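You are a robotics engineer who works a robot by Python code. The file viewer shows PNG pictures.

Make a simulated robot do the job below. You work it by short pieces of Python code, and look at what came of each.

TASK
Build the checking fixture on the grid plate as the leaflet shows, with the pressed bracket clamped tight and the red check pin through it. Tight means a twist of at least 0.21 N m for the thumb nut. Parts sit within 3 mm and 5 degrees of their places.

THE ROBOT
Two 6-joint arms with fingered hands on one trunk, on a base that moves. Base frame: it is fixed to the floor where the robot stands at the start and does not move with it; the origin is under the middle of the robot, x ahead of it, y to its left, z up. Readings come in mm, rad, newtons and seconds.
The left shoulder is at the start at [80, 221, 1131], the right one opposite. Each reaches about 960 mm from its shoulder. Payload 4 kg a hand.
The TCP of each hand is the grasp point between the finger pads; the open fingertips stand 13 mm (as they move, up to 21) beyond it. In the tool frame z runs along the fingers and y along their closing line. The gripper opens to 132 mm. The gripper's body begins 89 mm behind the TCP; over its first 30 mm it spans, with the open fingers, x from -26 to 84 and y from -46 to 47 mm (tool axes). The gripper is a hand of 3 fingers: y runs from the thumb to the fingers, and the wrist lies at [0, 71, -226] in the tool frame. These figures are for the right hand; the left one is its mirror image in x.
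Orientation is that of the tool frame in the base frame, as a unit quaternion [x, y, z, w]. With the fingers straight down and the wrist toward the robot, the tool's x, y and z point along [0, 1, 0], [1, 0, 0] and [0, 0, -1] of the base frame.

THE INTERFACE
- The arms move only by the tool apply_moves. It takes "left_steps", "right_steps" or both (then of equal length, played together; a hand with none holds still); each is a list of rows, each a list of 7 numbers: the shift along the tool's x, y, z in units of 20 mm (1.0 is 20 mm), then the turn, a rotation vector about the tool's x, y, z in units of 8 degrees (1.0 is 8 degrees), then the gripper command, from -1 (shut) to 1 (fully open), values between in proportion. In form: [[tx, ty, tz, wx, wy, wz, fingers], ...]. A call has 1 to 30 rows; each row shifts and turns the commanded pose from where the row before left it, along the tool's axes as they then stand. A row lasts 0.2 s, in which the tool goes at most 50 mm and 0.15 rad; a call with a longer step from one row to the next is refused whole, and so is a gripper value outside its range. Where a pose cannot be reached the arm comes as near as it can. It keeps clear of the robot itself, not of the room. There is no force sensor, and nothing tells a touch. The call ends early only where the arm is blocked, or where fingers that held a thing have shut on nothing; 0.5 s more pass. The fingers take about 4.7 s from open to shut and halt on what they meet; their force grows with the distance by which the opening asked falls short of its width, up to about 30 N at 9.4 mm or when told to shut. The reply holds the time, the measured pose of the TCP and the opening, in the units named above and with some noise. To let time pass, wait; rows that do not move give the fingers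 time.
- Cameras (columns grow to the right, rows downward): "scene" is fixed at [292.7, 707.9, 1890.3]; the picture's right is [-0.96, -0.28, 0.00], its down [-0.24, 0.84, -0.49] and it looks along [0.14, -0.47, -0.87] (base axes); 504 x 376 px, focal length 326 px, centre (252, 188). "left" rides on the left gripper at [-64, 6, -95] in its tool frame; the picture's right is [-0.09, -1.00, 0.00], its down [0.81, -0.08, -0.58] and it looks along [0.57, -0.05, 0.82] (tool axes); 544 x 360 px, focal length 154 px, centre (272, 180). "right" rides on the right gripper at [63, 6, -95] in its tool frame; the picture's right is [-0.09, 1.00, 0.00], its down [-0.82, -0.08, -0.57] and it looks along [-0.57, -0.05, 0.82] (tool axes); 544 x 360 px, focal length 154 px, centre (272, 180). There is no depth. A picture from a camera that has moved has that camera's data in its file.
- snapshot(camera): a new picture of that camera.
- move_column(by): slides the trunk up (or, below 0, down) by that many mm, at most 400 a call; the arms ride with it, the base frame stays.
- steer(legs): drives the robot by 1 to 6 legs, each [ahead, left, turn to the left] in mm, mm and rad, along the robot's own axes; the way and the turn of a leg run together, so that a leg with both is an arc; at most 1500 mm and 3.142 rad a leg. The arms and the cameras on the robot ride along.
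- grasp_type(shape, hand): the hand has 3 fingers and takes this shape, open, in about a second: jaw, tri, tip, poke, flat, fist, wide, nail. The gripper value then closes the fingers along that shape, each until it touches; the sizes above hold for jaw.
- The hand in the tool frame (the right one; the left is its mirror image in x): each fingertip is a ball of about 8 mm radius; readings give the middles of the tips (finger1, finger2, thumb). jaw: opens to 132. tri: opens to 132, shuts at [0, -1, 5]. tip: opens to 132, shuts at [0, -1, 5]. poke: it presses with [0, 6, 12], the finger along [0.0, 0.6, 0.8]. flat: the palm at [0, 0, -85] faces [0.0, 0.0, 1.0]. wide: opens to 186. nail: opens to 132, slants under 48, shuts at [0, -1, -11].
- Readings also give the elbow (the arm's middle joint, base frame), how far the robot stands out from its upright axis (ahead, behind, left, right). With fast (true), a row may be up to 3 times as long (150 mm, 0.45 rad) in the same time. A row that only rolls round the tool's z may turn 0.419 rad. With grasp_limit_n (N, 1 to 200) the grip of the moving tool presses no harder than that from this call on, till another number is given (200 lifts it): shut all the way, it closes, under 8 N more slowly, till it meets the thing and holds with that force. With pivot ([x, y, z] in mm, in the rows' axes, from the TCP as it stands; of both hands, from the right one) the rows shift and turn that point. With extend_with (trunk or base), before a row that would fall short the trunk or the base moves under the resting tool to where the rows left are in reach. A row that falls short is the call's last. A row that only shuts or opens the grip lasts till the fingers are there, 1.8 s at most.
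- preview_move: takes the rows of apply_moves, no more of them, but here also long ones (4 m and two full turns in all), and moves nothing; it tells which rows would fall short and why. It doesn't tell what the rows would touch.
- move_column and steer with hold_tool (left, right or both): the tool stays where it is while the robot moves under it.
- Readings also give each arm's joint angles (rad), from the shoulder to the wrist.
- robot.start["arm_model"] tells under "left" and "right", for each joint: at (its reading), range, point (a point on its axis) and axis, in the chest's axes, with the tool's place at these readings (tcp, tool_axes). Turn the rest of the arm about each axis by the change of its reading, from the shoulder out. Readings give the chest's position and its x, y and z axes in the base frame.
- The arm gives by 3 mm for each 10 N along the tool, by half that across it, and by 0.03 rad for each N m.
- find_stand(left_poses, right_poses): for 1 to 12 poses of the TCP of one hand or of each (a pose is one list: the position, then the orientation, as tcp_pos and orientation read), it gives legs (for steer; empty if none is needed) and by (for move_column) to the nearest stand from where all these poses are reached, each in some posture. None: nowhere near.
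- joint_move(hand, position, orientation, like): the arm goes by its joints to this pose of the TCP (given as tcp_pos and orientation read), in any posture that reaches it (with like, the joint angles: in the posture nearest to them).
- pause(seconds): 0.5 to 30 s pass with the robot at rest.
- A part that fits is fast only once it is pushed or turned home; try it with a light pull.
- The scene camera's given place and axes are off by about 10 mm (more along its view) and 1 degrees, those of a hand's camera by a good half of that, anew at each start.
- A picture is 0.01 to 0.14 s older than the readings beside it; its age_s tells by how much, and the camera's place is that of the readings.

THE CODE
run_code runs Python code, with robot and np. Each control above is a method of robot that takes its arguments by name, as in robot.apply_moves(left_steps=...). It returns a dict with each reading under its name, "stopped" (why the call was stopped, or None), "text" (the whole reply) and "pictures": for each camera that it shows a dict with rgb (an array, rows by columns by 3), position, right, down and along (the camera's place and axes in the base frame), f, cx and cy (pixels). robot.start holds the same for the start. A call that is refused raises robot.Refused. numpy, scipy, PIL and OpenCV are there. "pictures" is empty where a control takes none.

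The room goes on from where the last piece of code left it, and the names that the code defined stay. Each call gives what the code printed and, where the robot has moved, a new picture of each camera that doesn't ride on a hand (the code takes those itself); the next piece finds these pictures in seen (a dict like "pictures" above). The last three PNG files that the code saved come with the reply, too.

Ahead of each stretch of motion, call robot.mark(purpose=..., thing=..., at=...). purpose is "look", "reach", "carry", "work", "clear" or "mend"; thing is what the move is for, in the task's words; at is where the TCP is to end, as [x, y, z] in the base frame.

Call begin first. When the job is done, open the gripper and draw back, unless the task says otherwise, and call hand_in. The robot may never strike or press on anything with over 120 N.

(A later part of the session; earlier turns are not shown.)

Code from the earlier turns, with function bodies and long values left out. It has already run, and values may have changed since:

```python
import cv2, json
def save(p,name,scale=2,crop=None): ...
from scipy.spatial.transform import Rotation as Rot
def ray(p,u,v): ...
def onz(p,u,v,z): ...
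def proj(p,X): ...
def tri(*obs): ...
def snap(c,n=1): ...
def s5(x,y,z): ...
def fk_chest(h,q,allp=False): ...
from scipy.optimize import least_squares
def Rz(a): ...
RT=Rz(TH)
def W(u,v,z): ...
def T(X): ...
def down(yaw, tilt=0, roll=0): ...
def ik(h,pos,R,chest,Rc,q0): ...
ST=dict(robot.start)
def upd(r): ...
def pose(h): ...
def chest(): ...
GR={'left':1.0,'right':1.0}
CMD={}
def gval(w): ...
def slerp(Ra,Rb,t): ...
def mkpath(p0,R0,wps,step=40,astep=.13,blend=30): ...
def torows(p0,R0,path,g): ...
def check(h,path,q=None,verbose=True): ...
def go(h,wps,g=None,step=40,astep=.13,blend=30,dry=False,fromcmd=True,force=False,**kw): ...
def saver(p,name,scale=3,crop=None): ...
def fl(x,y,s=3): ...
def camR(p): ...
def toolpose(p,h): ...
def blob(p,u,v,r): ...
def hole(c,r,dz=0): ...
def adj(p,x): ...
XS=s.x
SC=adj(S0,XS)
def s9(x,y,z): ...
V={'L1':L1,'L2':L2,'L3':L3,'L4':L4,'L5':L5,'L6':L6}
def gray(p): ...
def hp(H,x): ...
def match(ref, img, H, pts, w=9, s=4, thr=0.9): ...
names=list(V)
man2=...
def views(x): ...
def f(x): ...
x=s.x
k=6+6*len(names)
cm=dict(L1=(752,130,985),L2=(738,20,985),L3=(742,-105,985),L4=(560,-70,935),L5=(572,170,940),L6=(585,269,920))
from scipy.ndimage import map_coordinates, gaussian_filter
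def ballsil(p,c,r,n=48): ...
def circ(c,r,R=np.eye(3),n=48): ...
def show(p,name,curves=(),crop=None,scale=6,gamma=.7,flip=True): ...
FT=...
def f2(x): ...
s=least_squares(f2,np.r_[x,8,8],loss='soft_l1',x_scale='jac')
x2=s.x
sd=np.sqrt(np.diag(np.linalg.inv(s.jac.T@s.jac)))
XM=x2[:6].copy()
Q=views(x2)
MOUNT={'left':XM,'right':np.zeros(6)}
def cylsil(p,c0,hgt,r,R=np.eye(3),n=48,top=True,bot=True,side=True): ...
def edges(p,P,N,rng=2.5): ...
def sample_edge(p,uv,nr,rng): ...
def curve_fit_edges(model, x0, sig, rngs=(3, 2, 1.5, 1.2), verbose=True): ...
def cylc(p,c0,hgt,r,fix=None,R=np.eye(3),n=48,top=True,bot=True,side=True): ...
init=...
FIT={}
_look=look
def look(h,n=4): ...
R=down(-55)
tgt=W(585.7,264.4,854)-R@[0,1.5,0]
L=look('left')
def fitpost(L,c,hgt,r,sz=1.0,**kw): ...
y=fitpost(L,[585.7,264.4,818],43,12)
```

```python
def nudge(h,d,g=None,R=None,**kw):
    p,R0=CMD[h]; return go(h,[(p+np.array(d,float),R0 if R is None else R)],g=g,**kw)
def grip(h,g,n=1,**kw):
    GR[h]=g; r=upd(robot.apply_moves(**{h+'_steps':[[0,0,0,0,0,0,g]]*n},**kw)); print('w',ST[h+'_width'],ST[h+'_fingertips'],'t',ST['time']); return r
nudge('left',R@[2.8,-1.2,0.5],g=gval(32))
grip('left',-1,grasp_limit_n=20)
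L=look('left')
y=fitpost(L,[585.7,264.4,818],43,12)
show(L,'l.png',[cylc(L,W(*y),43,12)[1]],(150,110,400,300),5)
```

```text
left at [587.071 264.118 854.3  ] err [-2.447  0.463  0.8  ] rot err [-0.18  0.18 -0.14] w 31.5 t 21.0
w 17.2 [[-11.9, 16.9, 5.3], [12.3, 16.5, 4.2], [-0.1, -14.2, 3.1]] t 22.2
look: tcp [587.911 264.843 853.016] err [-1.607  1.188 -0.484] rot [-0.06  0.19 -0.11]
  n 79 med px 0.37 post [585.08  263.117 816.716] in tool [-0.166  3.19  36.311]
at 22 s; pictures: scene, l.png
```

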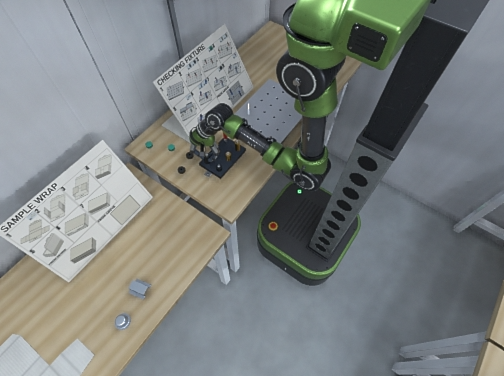

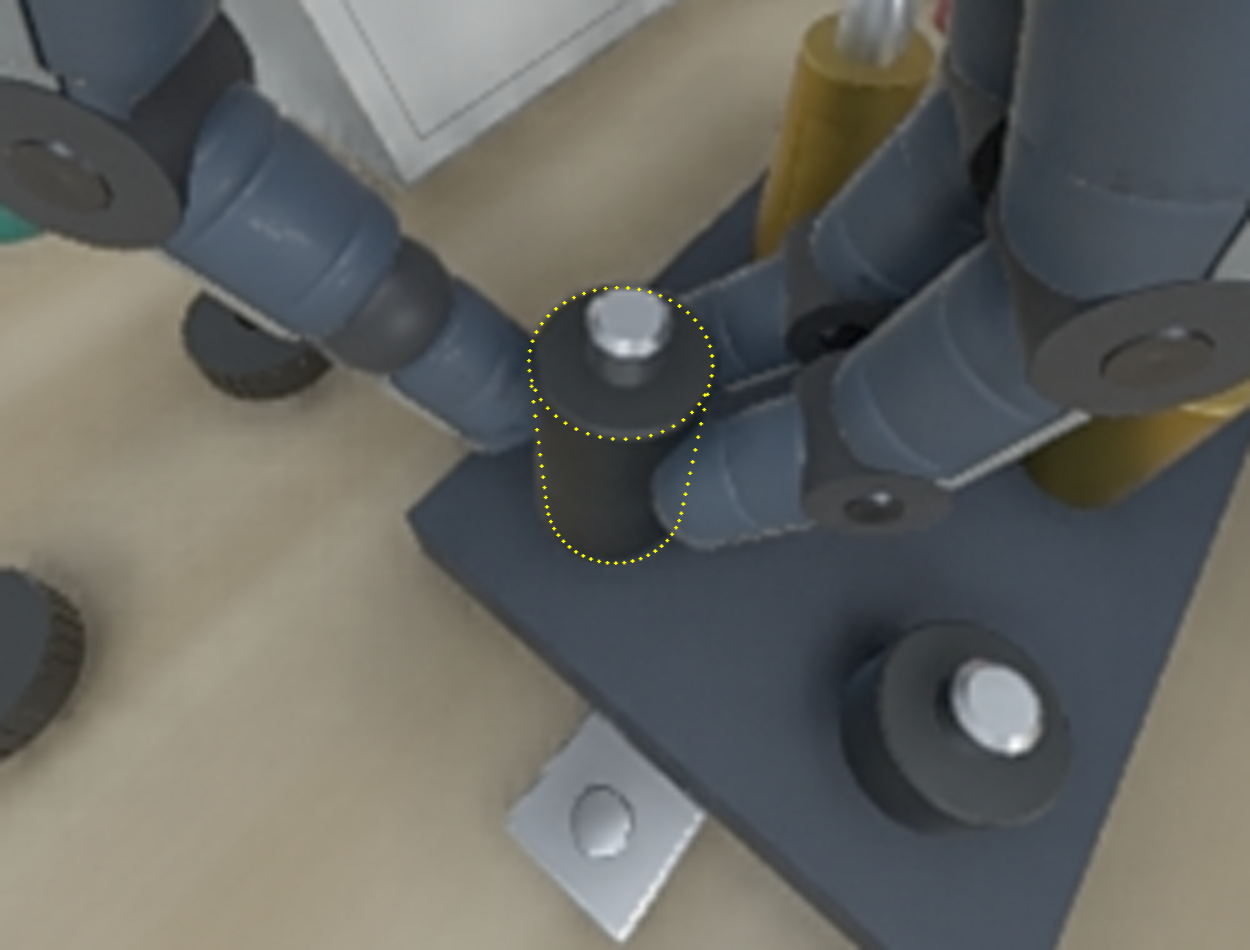

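```python
Lg=L
robot.mark(purpose='carry',thing='tall black post',at=hole(4,1,36).tolist())
nudge('left',[0,0,30],step=10)
L=look('left');print(L['tips'])
def fingermask(L,pad=2.0):
    m=np.zeros((360,544),np.uint8)
    cs=L['tcp']+L['tips']@L['R'].T
    i=0
    for t in np.linspace(0,20,6):
        c=cs[i]+L['R']@np.array([0,.8,-.6])*t
        cv2.fillConvexPoly(m,proj(L,ballsil(L,c,8+pad)[0]).astype(np.int32),1)
    L['mask']=m>0
def fitheld(L,c,hgt,r,sz=1.0,name='l.png',**kw):
    # c: base centre in the tool frame; params: base xyz, tilt about tool x,y
    fingermask(L)
    def pr(y): return L['tcp']+L['R']@y[:3], L['R']@Rot.from_rotvec([y[3],y[4],0]).as_matrix()@np.diag([1,-1,-1.])
    def m(y,yf):
        c0,Rm=pr(y); return [cylc(L,c0,hgt,r,pr(yf)[0],Rm,**kw)]
    y=curve_fit_edges(m,np.r_[c,0,0][:5],[3,3,sz,.08,.08],rngs=(4,3,2,1.5,1.2))
    c0,Rm=pr(y)
    print('base in tool',y[:3],'tilt deg',np.degrees(y[3:]),'top in tool',L['R'].T@(c0+Rm[:,2]*hgt-L['tcp']),'base',T(c0),'axis',T(Rm[:,2]))
    show(L,name,[m(y,y)[0][1]],(190,130,360,270),8)
    return y
yh=fitheld(L,[0,3,36.5],43,12)
fitheld(Lg,[0,3,36.5],43,12,name='l2.png')
```

```text
left at [587.208 263.742 885.8  ] err [-2.31   0.087  2.3  ] rot err [-0.07  0.14 -0.14] w 17.0 t 23.3
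look: tcp [588.415 261.729 885.877] err [-1.102 -1.926  2.377] rot [ 0.02  0.15 -0.11]
[[-11.9  16.9   5.3]
 [ 12.3  16.5   4.2]
 [ -0.1 -14.2   3.1]]
  n 72 med px 0.27 base in tool [-0.126  1.31  36.794] tilt deg [ 3.072 -0.322] top in tool [ 0.116  3.615 -6.144] base [587.175 261.097 849.086] axis [-0.038 -0.036  0.999]
  n 71 med px 0.2 base in tool [-0.029  1.519 36.688] tilt deg [ 2.691 -0.266] top in tool [ 0.17   3.538 -6.264] base [586.528 263.96  816.333] axis [-0.033 -0.03   0.999]
at 23 s; pictures: scene, l.png, l2.png
```

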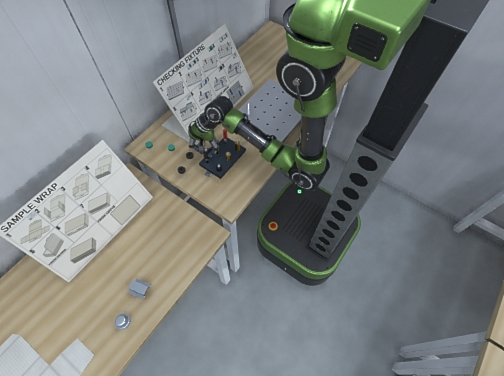

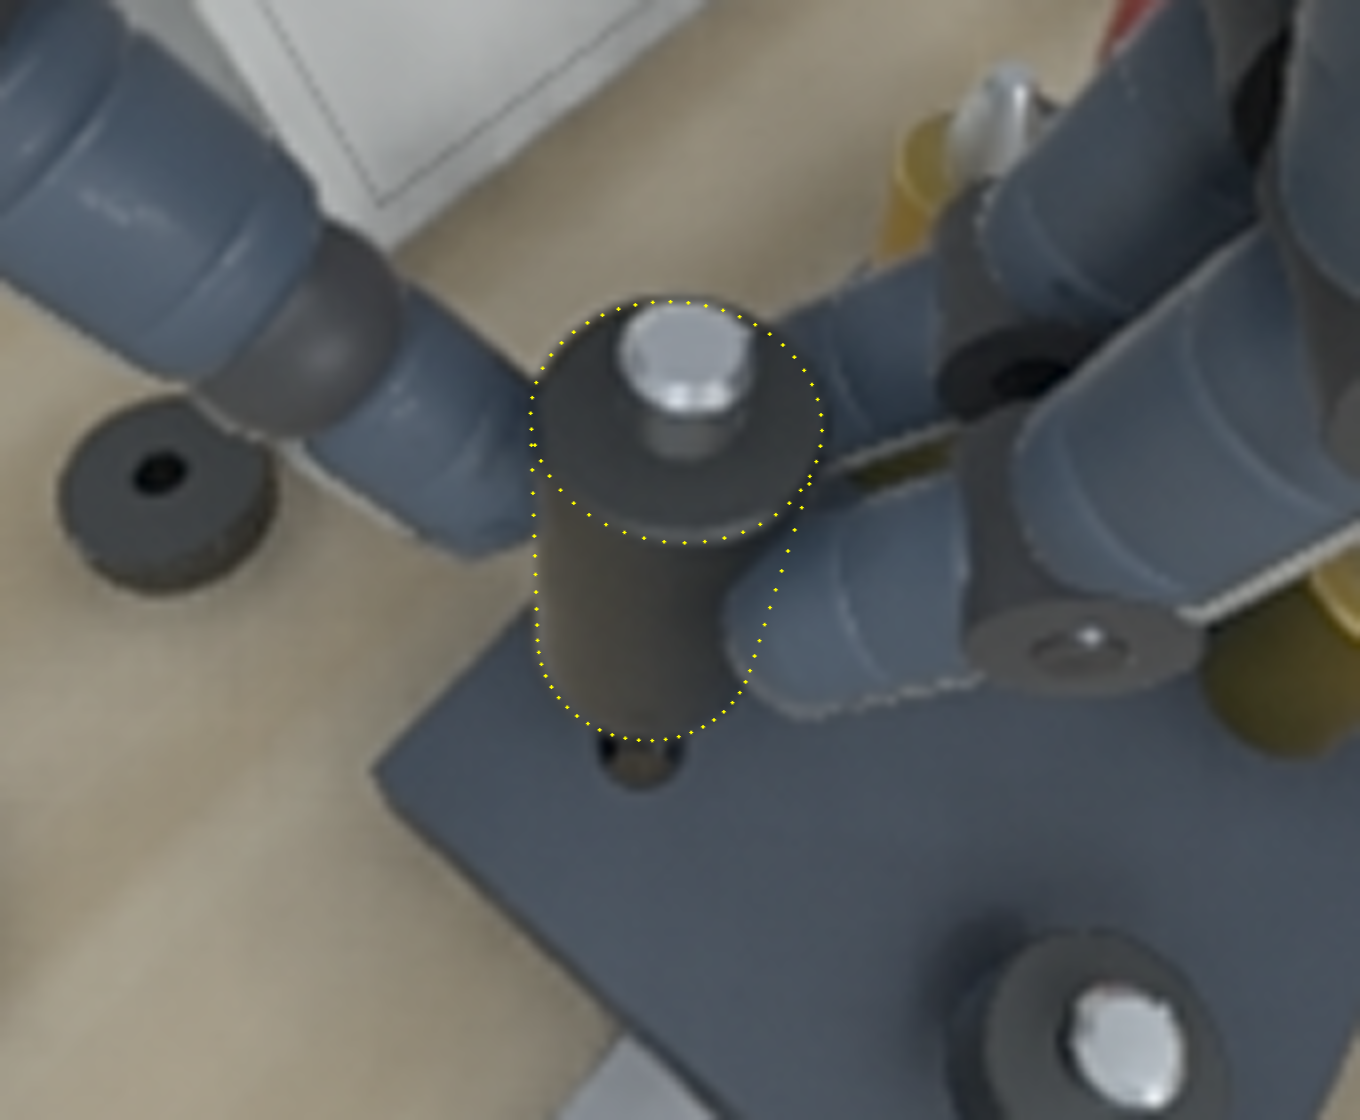

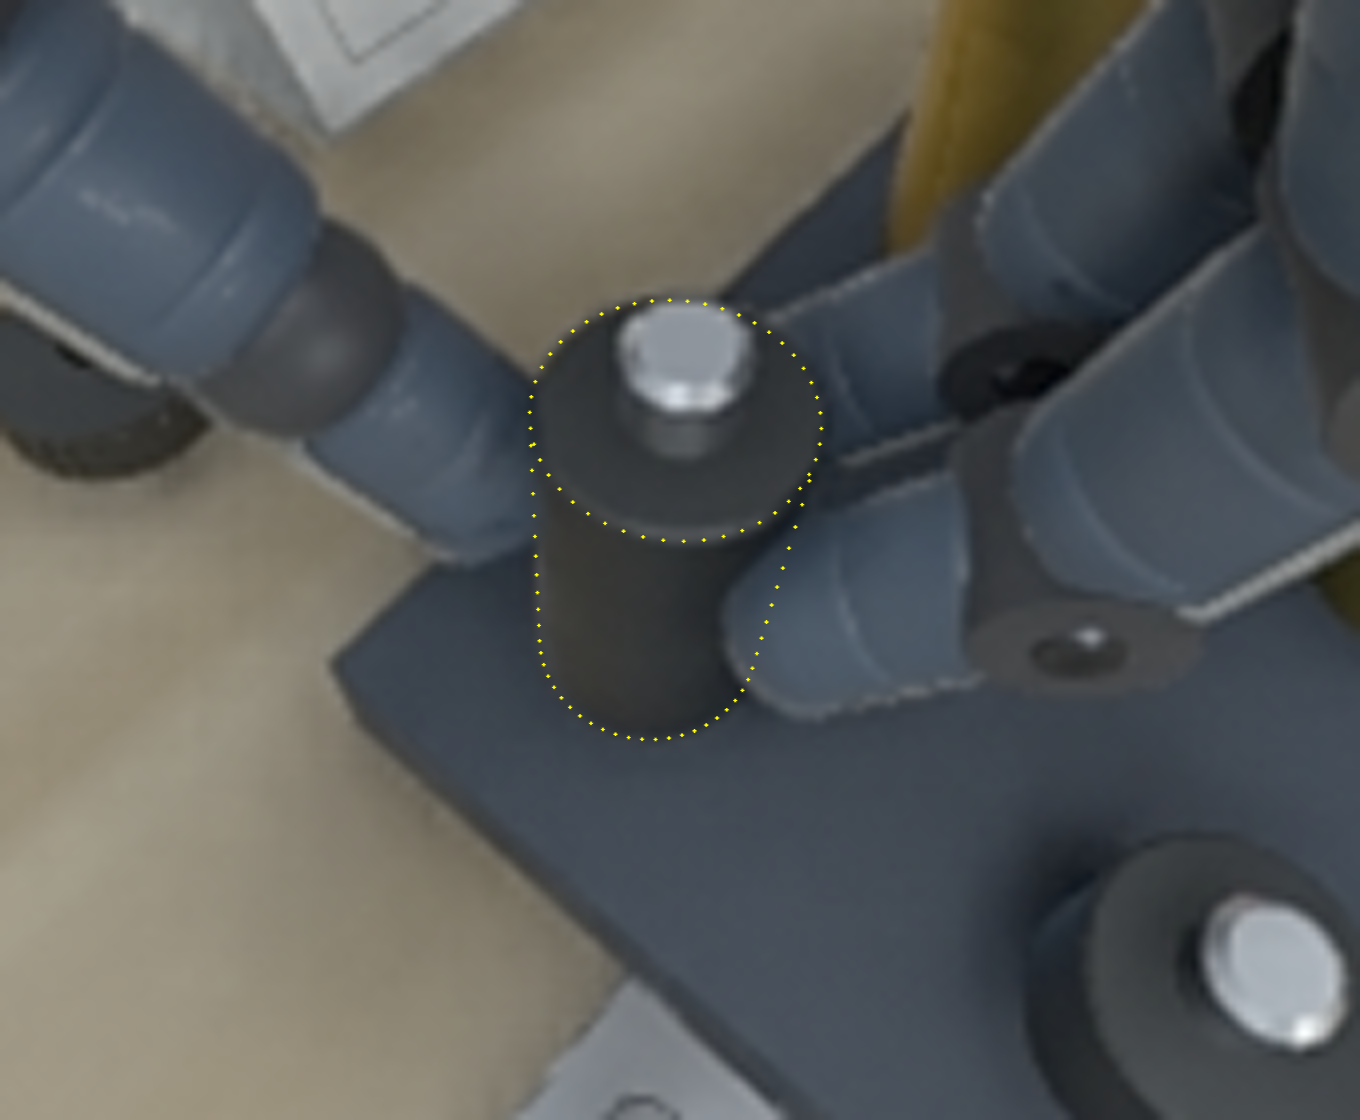

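```python
def column(by,**kw):
    r=upd(robot.move_column(by=by,**kw))
    for h in list(CMD):
        if kw.get('hold_tool') not in (h,'both'): CMD[h]=(CMD[h][0]+[0,0,by],CMD[h][1])
    return r
def platepose(L,skip=(),name=None,verbose=True):
    skip=set(skip)|{(1,3),(4,0)}
    q=L;x=np.zeros(6)
    for it in range(3):
        ob={}
        for c in range(6):
            for r_ in range(4):
                if (c,r_) in skip: continue
                cc=proj(q,circ(hole(c,r_),5.5)[0]);uv=proj(q,hole(c,r_))
                if (hole(c,r_)-q['position'])@q['along']<30: continue
                rad=np.linalg.norm(cc-uv,axis=1).max();area=cv2.contourArea(cc.astype(np.float32))
                b=blob(L,uv[0],uv[1],rad*(1 if it==0 else .85))
                if b and b[3]<.12 and .65<b[2]/area<1.4 and np.hypot(*(b[:2]-uv))<(8 if it==0 else 1.2):
                    M=cv2.moments(cc.astype(np.float32)); ob[(c,r_)]=np.array(b[:2])-(np.array([M['m10'],M['m01']])/M['m00']-uv)
        if len(ob)<2: print('few holes',ob); return L
        Pw=np.array([hole(*k) for k in ob]);UV=np.array(list(ob.values()))
        s=least_squares(lambda x:np.r_[(proj(adj(L,x),Pw)-UV).ravel()/.2,x[:3]/1.5,x[3:]/.003],x,loss='soft_l1');x=s.x;q=adj(L,x)
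    dR=camR(q)@camR(L).T; q['R']=dR@L['R']; q['tcp']=q['position']+dR@(L['tcp']-L['position'])
    if verbose: print('holes',list(ob),'res',round(float(s.fun[:-6].std()*.2),2),'vis-read',T(q['tcp']-L['tcp']),np.degrees(x[3:]),'tcp',T(q['tcp']))
    if name: show(q,name,[np.vstack([circ(hole(c,r_),5.5,n=16)[0] for c in range(6) for r_ in range(4)])],None,3)
    return q
def placepose(yh,target,yaw):
    R=down(yaw)@Rot.from_rotvec([yh[3],yh[4],0]).as_matrix().T
    return target-R@yh[:3],R
column(80)
pA,RA=placepose(yh,hole(4,1,26),-30)
wp=[(W(535,-90,955),down(-45)),(pA+[0,0,50],down(-37)),(pA,RA)]
go('left',wp,dry=True)
go('left',wp)
L=look('left');Lp=platepose(L,name='l2.png')
yh=fitheld(Lp,yh,43,12);print(T(hole(4,1)))
```

```text
plan 13 rows; margin 0.03 err 0 q [-1.096  0.305  0.     1.281 -0.566 -1.913 -1.097]
every row is in reach
left fingertips at the last pose, as now bent (base frame): [[390.0, -349.0, 879.0], [406.0, -366.0, 879.0], [421.0, -338.0, 879.0]]
STOPPED: stopped in row 8 (left hand): the held thing left the tool; the commanded pose is now the measured one
time: 27.0
left_tcp_pos: [512.0, -194.3, 959.9]
left_orientation: [0.833, -0.554, -0.001, -0.003]
left_width: 0.1
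left_shape: jaw
left_fingertips: [[-11.3, 6.1, 5.6], [11.3, 7.2, 4.0], [-0.1, -5.0, 4.5]]
left_joint angles: [-0.826, -0.056, 0.0, 1.946, -0.731, -1.82, -1.782]
left_elbow: [316.0, 86.7, 1114.8]
right_tcp_pos: [329.7, -367.4, 1542.1]
right_orientation: [0.82, 0.572, 0.0, -0.001]
right_width: 132.0
right_shape: jaw
right_fingertips: [[11.8, 73.3, 5.1], [-11.5, 73.9, 5.0], [-0.7, -75.0, 3.6]]
right_joint angles: [-0.026, 1.353, 0.0, 2.264, -0.017, 1.969, 0.014]
right_elbow: [510.8, -428.2, 1446.4]
left joints allow a turn about the tool's z of: [1.222, -0.175]
trunk travel left (down, up): [-743.0, 97.0]
robot x, y, heading: [158.3, -77.6, -0.351]
stands out: [526.0, 290.0, 322.0, 295.0]
chest position: [158.7, -75.1, 1490.1]
chest axes: [[0.9382, -0.3461, -0.0021], [0.3461, 0.9382, 0.0003], [0.0019, -0.001, 1.0]]
stopped in row 8 (left hand): the held thing left the tool; the commanded pose is now the measured one
left at [547.577  -7.468 959.9  ] err [ 41.469 176.677  77.648] rot err [  2.96  -1.59 -17.26] w 0.1 t 27.0
holes [(0, 0), (0, 1), (0, 2), (0, 3), (1, 0), (1, 1), (1, 2), (2, 0), (2, 1), (3, 0), (3, 1), (5, 0)] res 0.07 vis-read [ 0.382 -0.532 -0.786] [ 0.051  0.068 -0.092] tcp [546.964  -6.655 958.805]
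  n 26 med px 0.35 base in tool [ 0.147  3.34  36.868] tilt deg [-0.956 -4.219] top in tool [ 3.311  2.623 -6.009] base [544.525  -8.728 921.924] axis [ 0.065 -0.051  0.997]
[ 504.538 -187.026  819.582]
at 27 s; pictures: scene, l2.png, l.png
```

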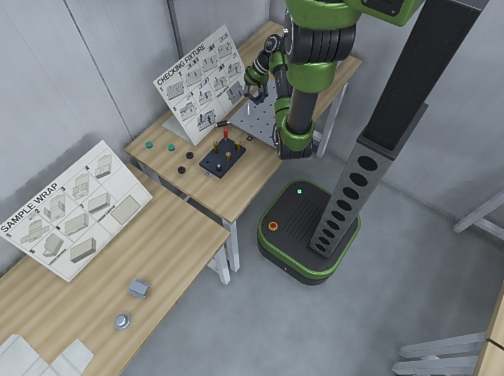

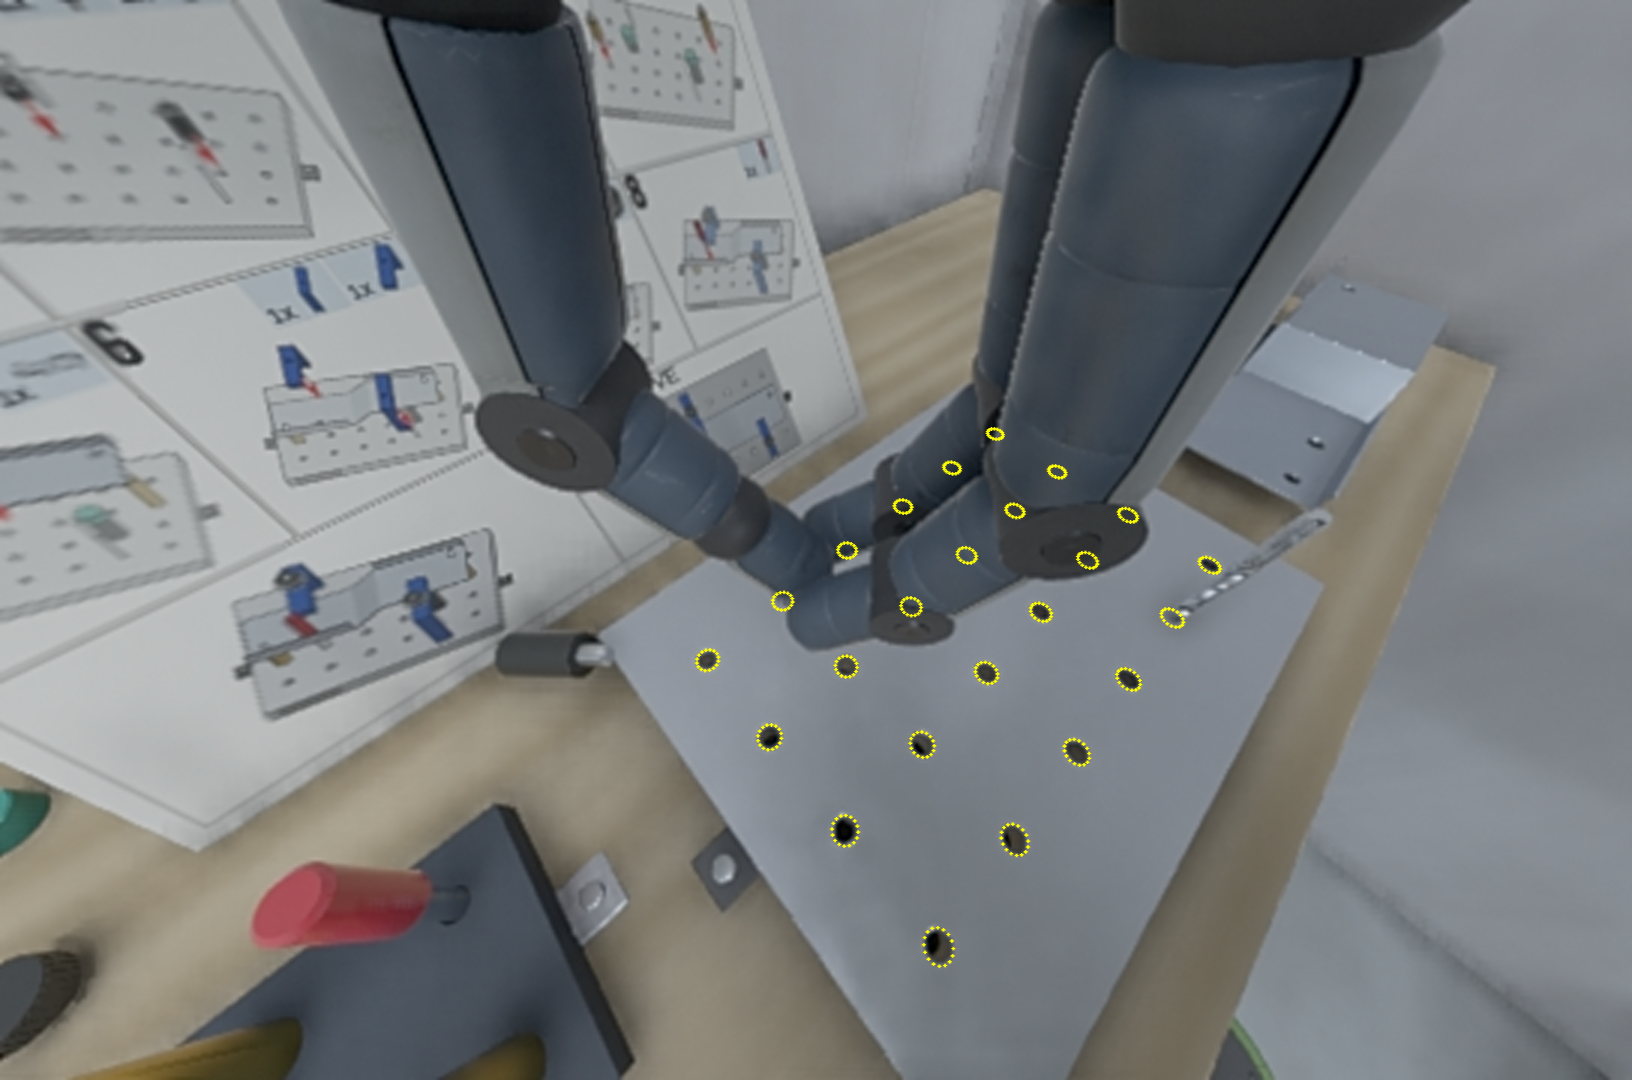

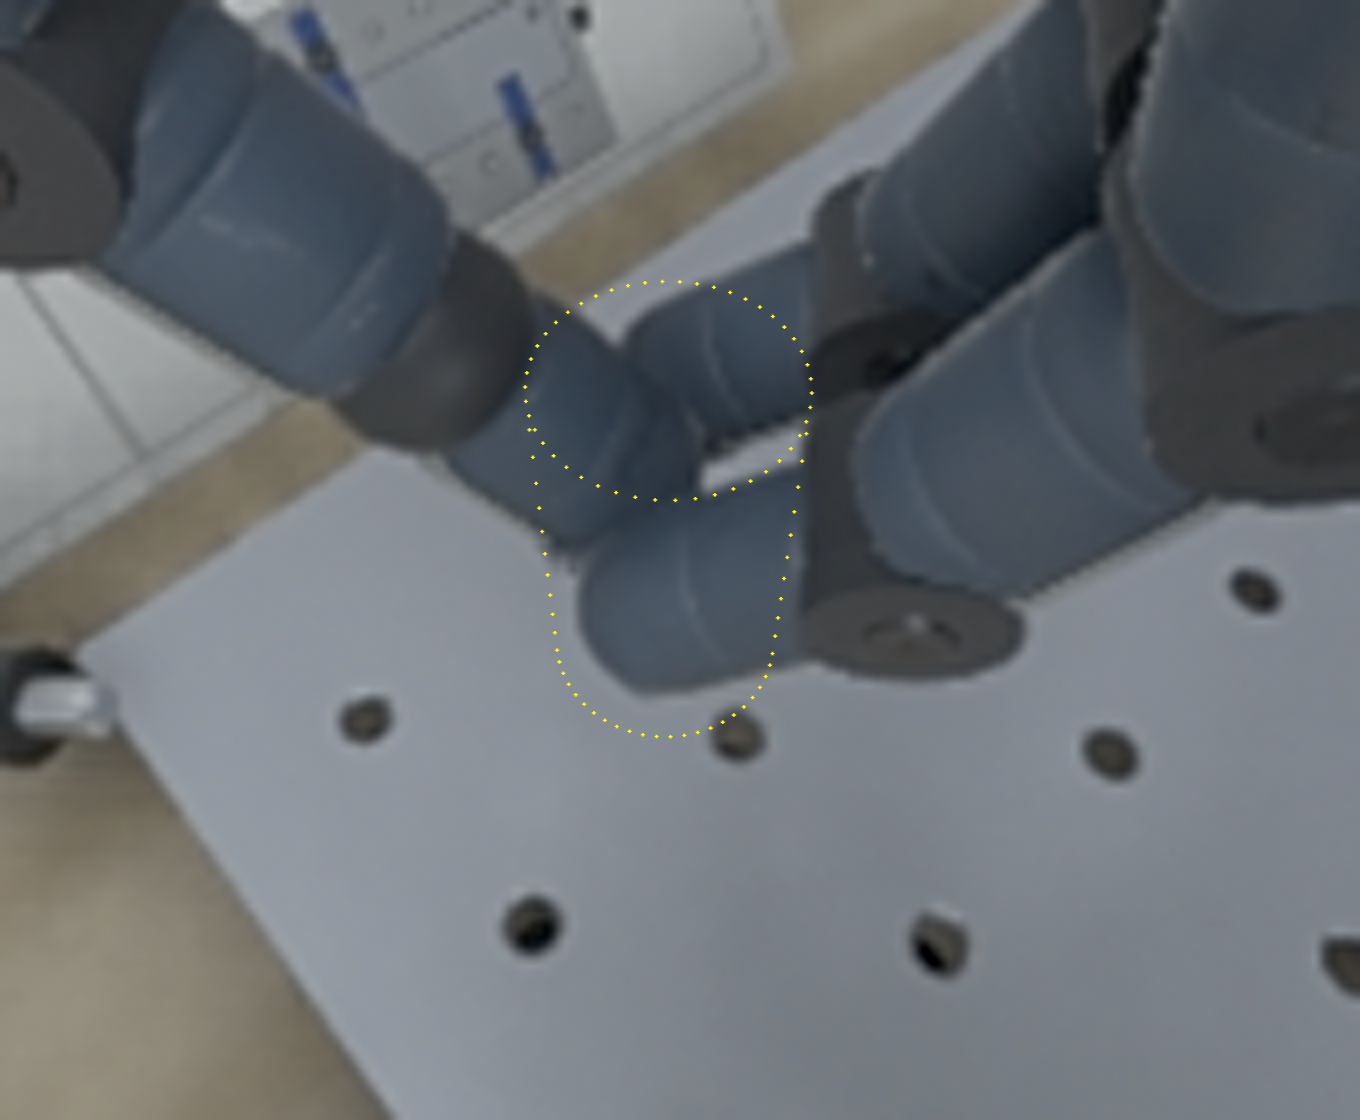

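```python
L7=Lp; L7.pop('mask',None)
S1=adj(snap('scene',6),XS)
show(S1,'s.png',[],(170,100,280,185),12,flip=False,gamma=1)
for x_,y_ in [(500,655),(587,655),(610,657)]: print(T(onz(L7,*fl(x_,y_),814.5)))
def lying(y): # centre u,v,z, direction of top
    a=RT@np.array([np.cos(y[3]),np.sin(y[3]),0]);Rm=np.array([np.cross([0,0,1],a),[0,0,1],a]).T
    return W(*y[:3])-a*22,Rm
def fitlying(vs,y0,sig=(4,4,1,.2)):
    def m(y,yf):
        out=[]
        for p in vs:
            c0,Rm=lying(y);cf,Rf=lying(yf)
            if (p['position']-W(*yf[:3]))@Rf[:,2]<0:
                c0=c0+Rm[:,2]*44;cf=cf+Rf[:,2]*44;Rm=Rm*[1,-1,-1]
            out.append(cylc(p,c0,44,12,cf,Rm))
        return out
    y=curve_fit_edges(m,y0,sig,rngs=(4,3,2,1.5));print(y[:3],np.degrees(y[3]));return y,m(y,y)
yl,mm=fitlying([L7],[665,78,814.5,np.radians(45)])
show(L7,'l.png',[mm[0][1]],(130,180,240,260),12)
for x_,y_ in [(198,852),(867,422)]: print('leaf',T(onz(L7,*fl(x_,y_),802.5)))
print(T(Q['L2']['position']),x2[k:k+3])
```

```text
[679.294  93.075 814.5  ]
[649.077  59.189 814.5  ]
[640.083  50.737 814.5  ]
  n 73 med px 0.4 [665.271  78.572 814.698] 49.67500818700277
leaf [685.985 228.486 802.5  ]
leaf [ 688.095 -191.125  802.5  ]
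[ 653.039   21.375 1048.744] [ 0.523  0.013 -7.862]
at 27 s; pictures: s.png, l.png
```

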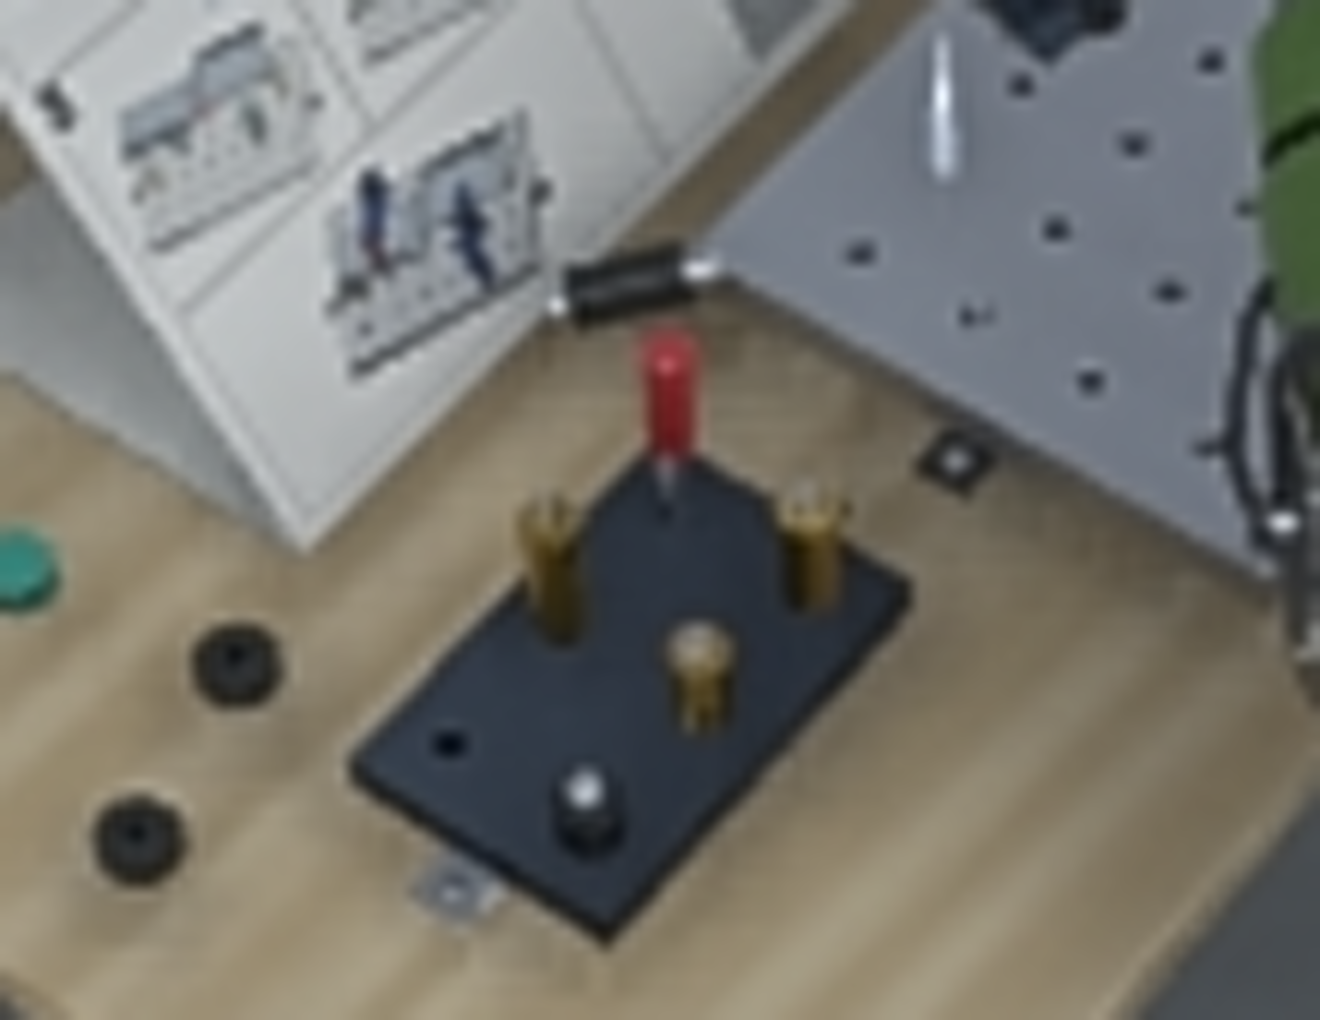

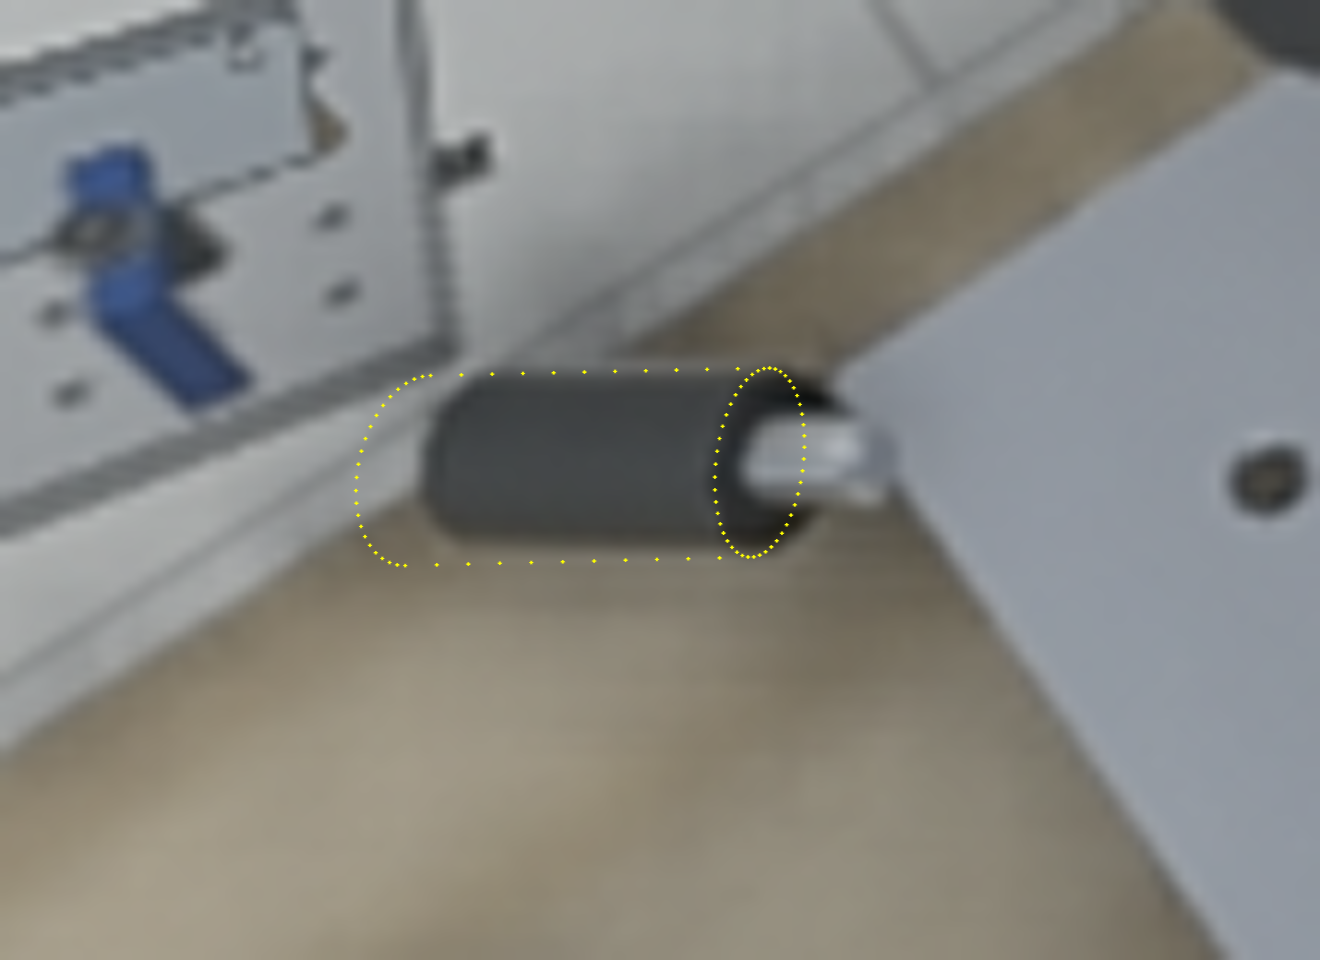

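```python
def lying(y): # centre u,v,z, direction of top, pitch of top
    a=RT@np.array([np.cos(y[3])*np.cos(y[4]),np.sin(y[3])*np.cos(y[4]),np.sin(y[4])]);e=np.cross([0,0,1],a);e/=np.linalg.norm(e);Rm=np.array([e,np.cross(a,e),a]).T
    return W(*y[:3])-a*22,Rm
L7b=platepose(look('left',8))
yl,mm=fitlying([L7b,S1],[660,75,818,np.radians(49),-.2],(4,4,3,.2,.2))
c0,Rm=lying(yl)
show(L7b,'l.png',[mm[0][1],c0-Rm[:,2]*14],(130,180,240,260),12)
show(S1,'s.png',[mm[1][1],c0-Rm[:,2]*14,c0+Rm[:,2]*51],(205,110,245,140),24,flip=False,gamma=1)
print(T(c0),T(c0+Rm[:,2]*44))
```

```text
holes [(0, 0), (0, 1), (0, 2), (0, 3), (1, 0), (1, 1), (1, 2), (2, 0), (2, 1), (3, 0), (3, 1), (5, 0)] res 0.07 vis-read [ 0.378 -0.534 -0.788] [ 0.051  0.069 -0.092] tcp [546.961  -6.657 958.803]
  n 175 med px 0.21 [665.595  74.041 809.221] 45.78988175766278
[650.318  58.337 811.224] [680.871  89.745 807.218]
at 27 s; pictures: l.png, s.png
```

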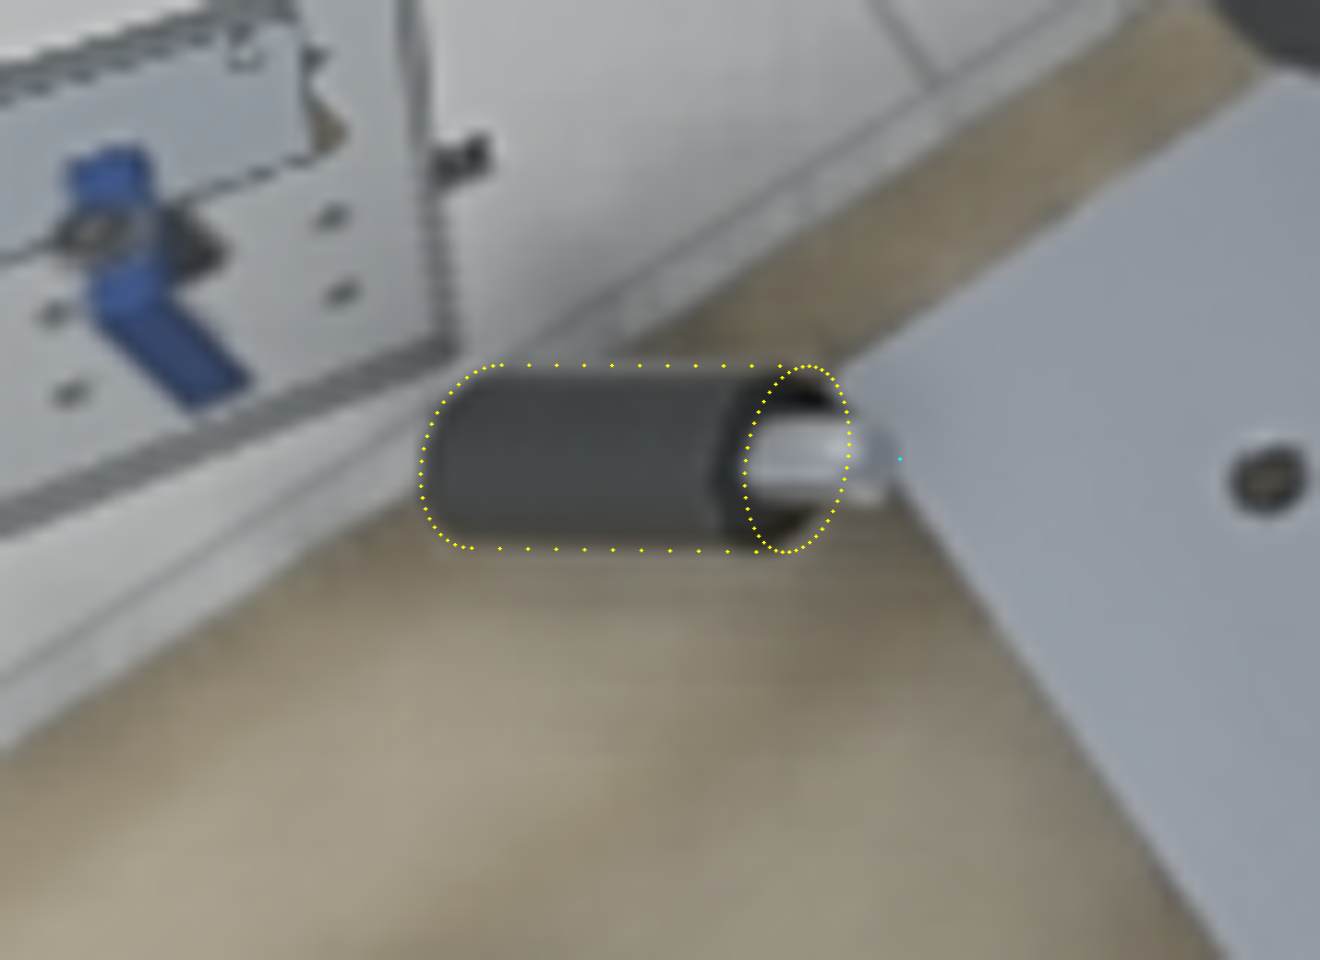

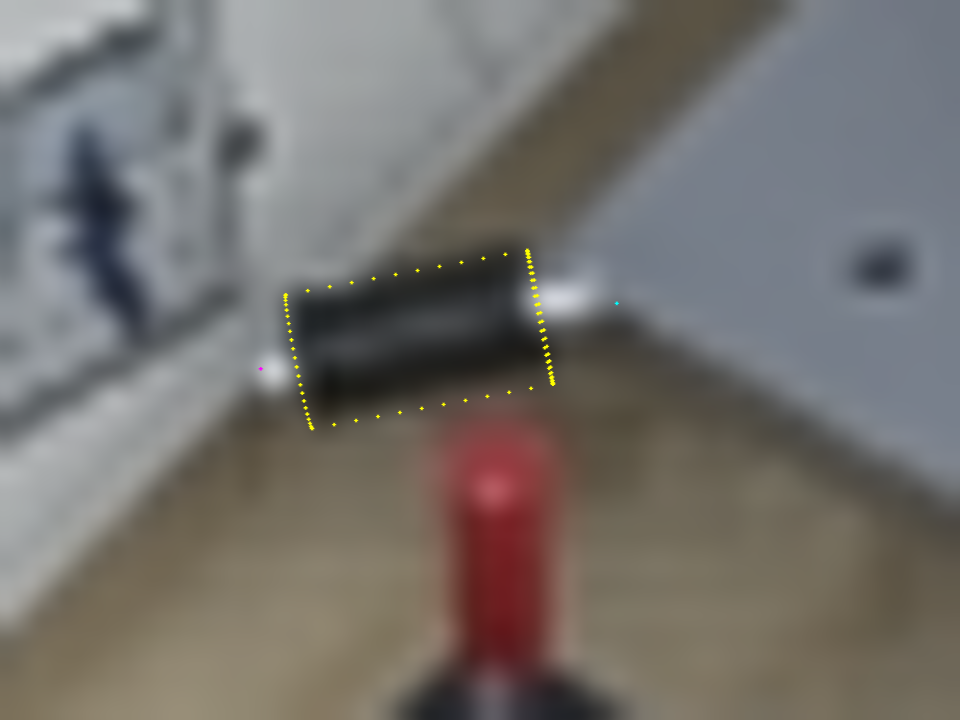

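```python
def ontool(L,uv,x):
    o,d=ray(L,*uv);o=L['R'].T@(o-L['tcp']);d=L['R'].T@d;return o+d*(x-o[0])/d[0]
for n,pts in [('L4',[(370,395,-13),(1305,520,-25),(1210,638,-22)]),('L5',[(338,378,-13),(1328,513,-25),(1150,633,-22)]),('L6',[(385,397,-13),(1258,525,-25),(1075,635,-22)])]:
    q=adj(V[n],XM);print(n,q['tips'][:,1],[ontool(q,fl(a,b),x_) for a,b,x_ in pts])
print([ontool(L7b,fl(a,b),x_) for a,b,x_ in [(548,448,-13),(1070,545,-25),(912,627,-22),(478,420,-13),(1148,535,-25)]])
def box(lo,hi,n=8):
    P=[]
    for ax in range(3):
        for a in(0,1):
            for b in(0,1):
                for t in np.linspace(0,1,n):
                    w=np.roll([t,a,b],ax);P.append(np.array(lo)+(np.array(hi)-lo)*w)
    return np.array(P)
tw=lambda L,P:L['tcp']+np.array(P,float)@L['R'].T
show(S1,'s.png',[tw(L7b,box([-84,-46,-119],[26,47,-89])),tw(L7b,[[-64,6,-95],[0,71,-226],[0,25,-172]])],(225,25,305,115),12,flip=False,gamma=.7)
pr,Rr=np.array(robot.start['right_tcp_pos']),Rot.from_quat(robot.start['right_orientation']).as_matrix()
pl_,Rl=np.array(robot.start['left_tcp_pos']),Rot.from_quat(robot.start['left_orientation']).as_matrix()
show(SC,'s2.png',[pl_+box([-84,-46,-119],[26,47,-89])@Rl.T,pl_+np.array([[-64,6,-95]])@Rl.T],(140,275,220,365),12,flip=False,gamma=.7)
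R1=look('right');save(R1,'r.png',2)
```

```text
L4 [ 74.5  74.4 -75.1] [array([-13.   , -55.718, -50.858]), array([-25.   ,  52.624, -53.811]), array([-22.   ,  66.917, -21.102])]
L5 [ 53.6  53.7 -54.7] [array([-13.   , -58.016, -53.246]), array([-25.   ,  53.723, -55.065]), array([-22.   ,  57.656, -21.003])]
L6 [ 37.7  36.9 -39. ] [array([-13.   , -53.795, -50.702]), array([-25.   ,  49.095, -52.518]), array([-22.   ,  47.257, -17.923])]
[array([-13.   , -35.304, -43.542]), array([-25.   ,  32.907, -46.588]), array([-22.   ,  20.601, -15.422]), array([-13.   , -42.934, -47.87 ]), array([-25.   ,  39.893, -49.502])]
at 27 s; pictures: s.png, s2.png, r.png
```

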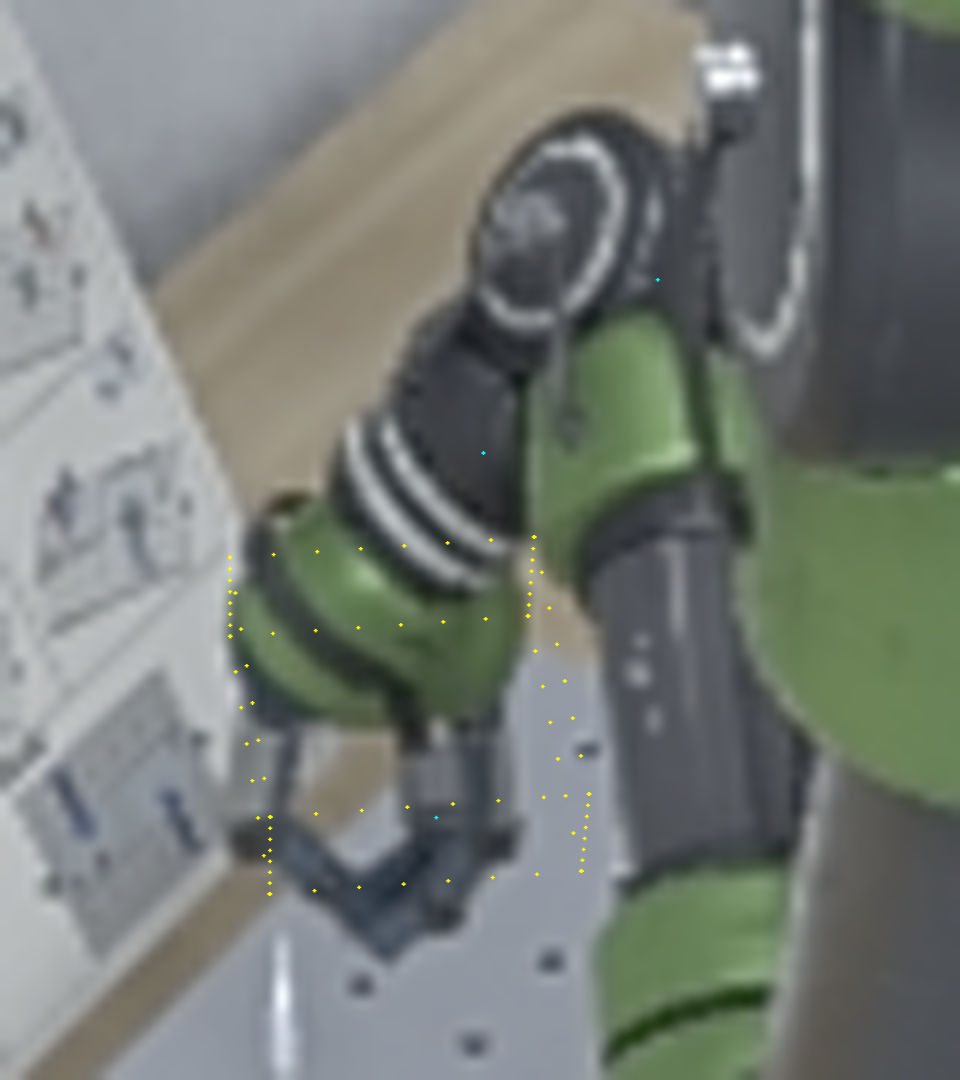

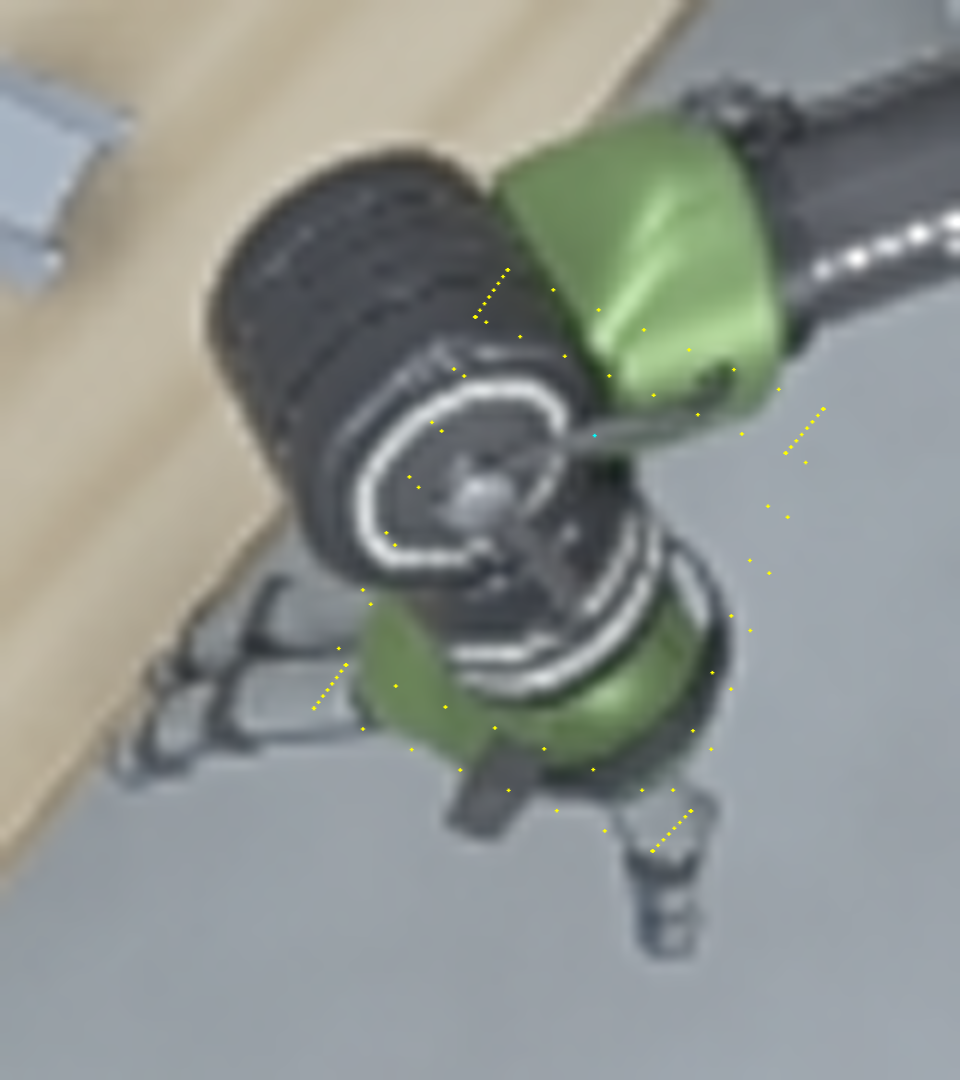

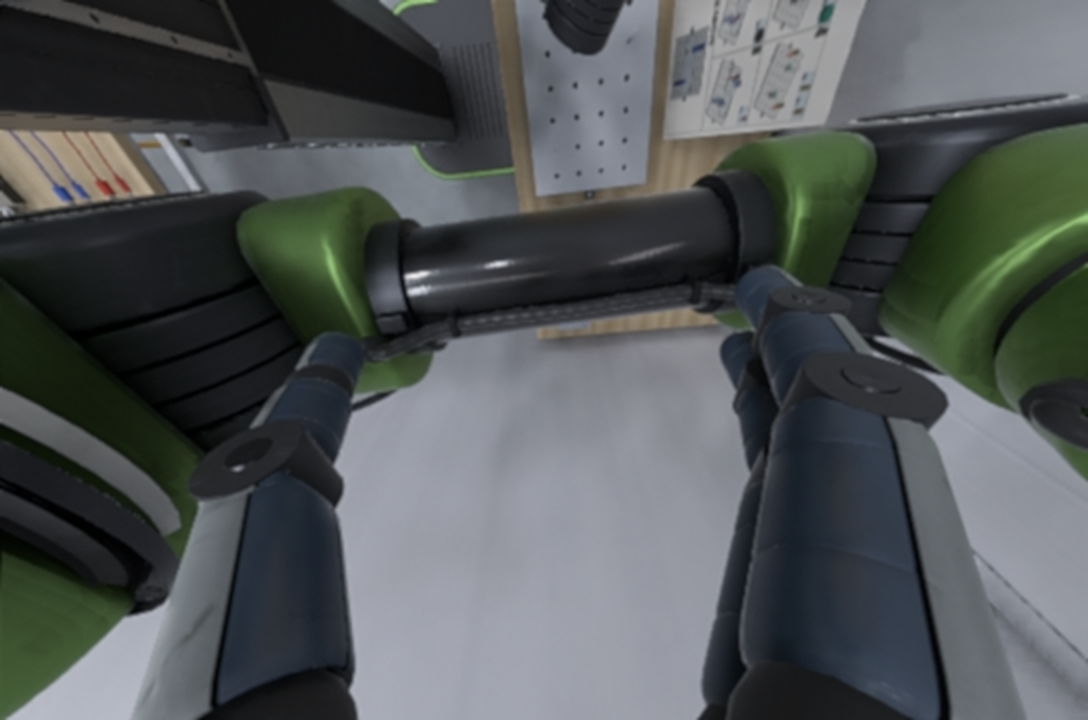

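```python
def intool(p,t,R):
    q=dict(p);q['position']=R.T@(p['position']-t)
    for k_ in['right','down','along']:q[k_]=R.T@p[k_]
    return q
A=intool(S1,L7b['tcp'],L7b['R']);B=intool(SC,pl_,Rl)
oa=proj(A,[-11,6,5.6])-[225+392/12,25+940/12]; ob=proj(B,[0,-75,4.3])-[140+667/12,275+935/12]
print(oa,ob,proj(B,[12,74,4])-[140+135/12,275+760/12])
print(tri((A,*(np.array([225+290/12,25+497/12])+oa)),(B,*(np.array([140+472/12,275+830/12])+ob))))
for z in[-90,-105,-120]: print(onz(B,*(np.array([140+472/12,275+830/12])+ob),z), onz(A,*(np.array([225+428/12,25+812/12])+oa),z))
```

```text
[ 0.83  -0.441] [ 0.488 -2.058] [ 1.315 -1.47 ]
(array([  47.163,   -8.721, -120.915]), [13.553063804480704, 13.553063804480766])
[ 32.571   0.012 -90.   ] [-54.339   7.971 -90.   ]
[  38.639    2.294 -105.   ] [ -70.031    5.234 -105.   ]
[  44.706    4.576 -120.   ] [ -85.722    2.498 -120.   ]
at 27 s; pictures: none, as the robot has not moved
```

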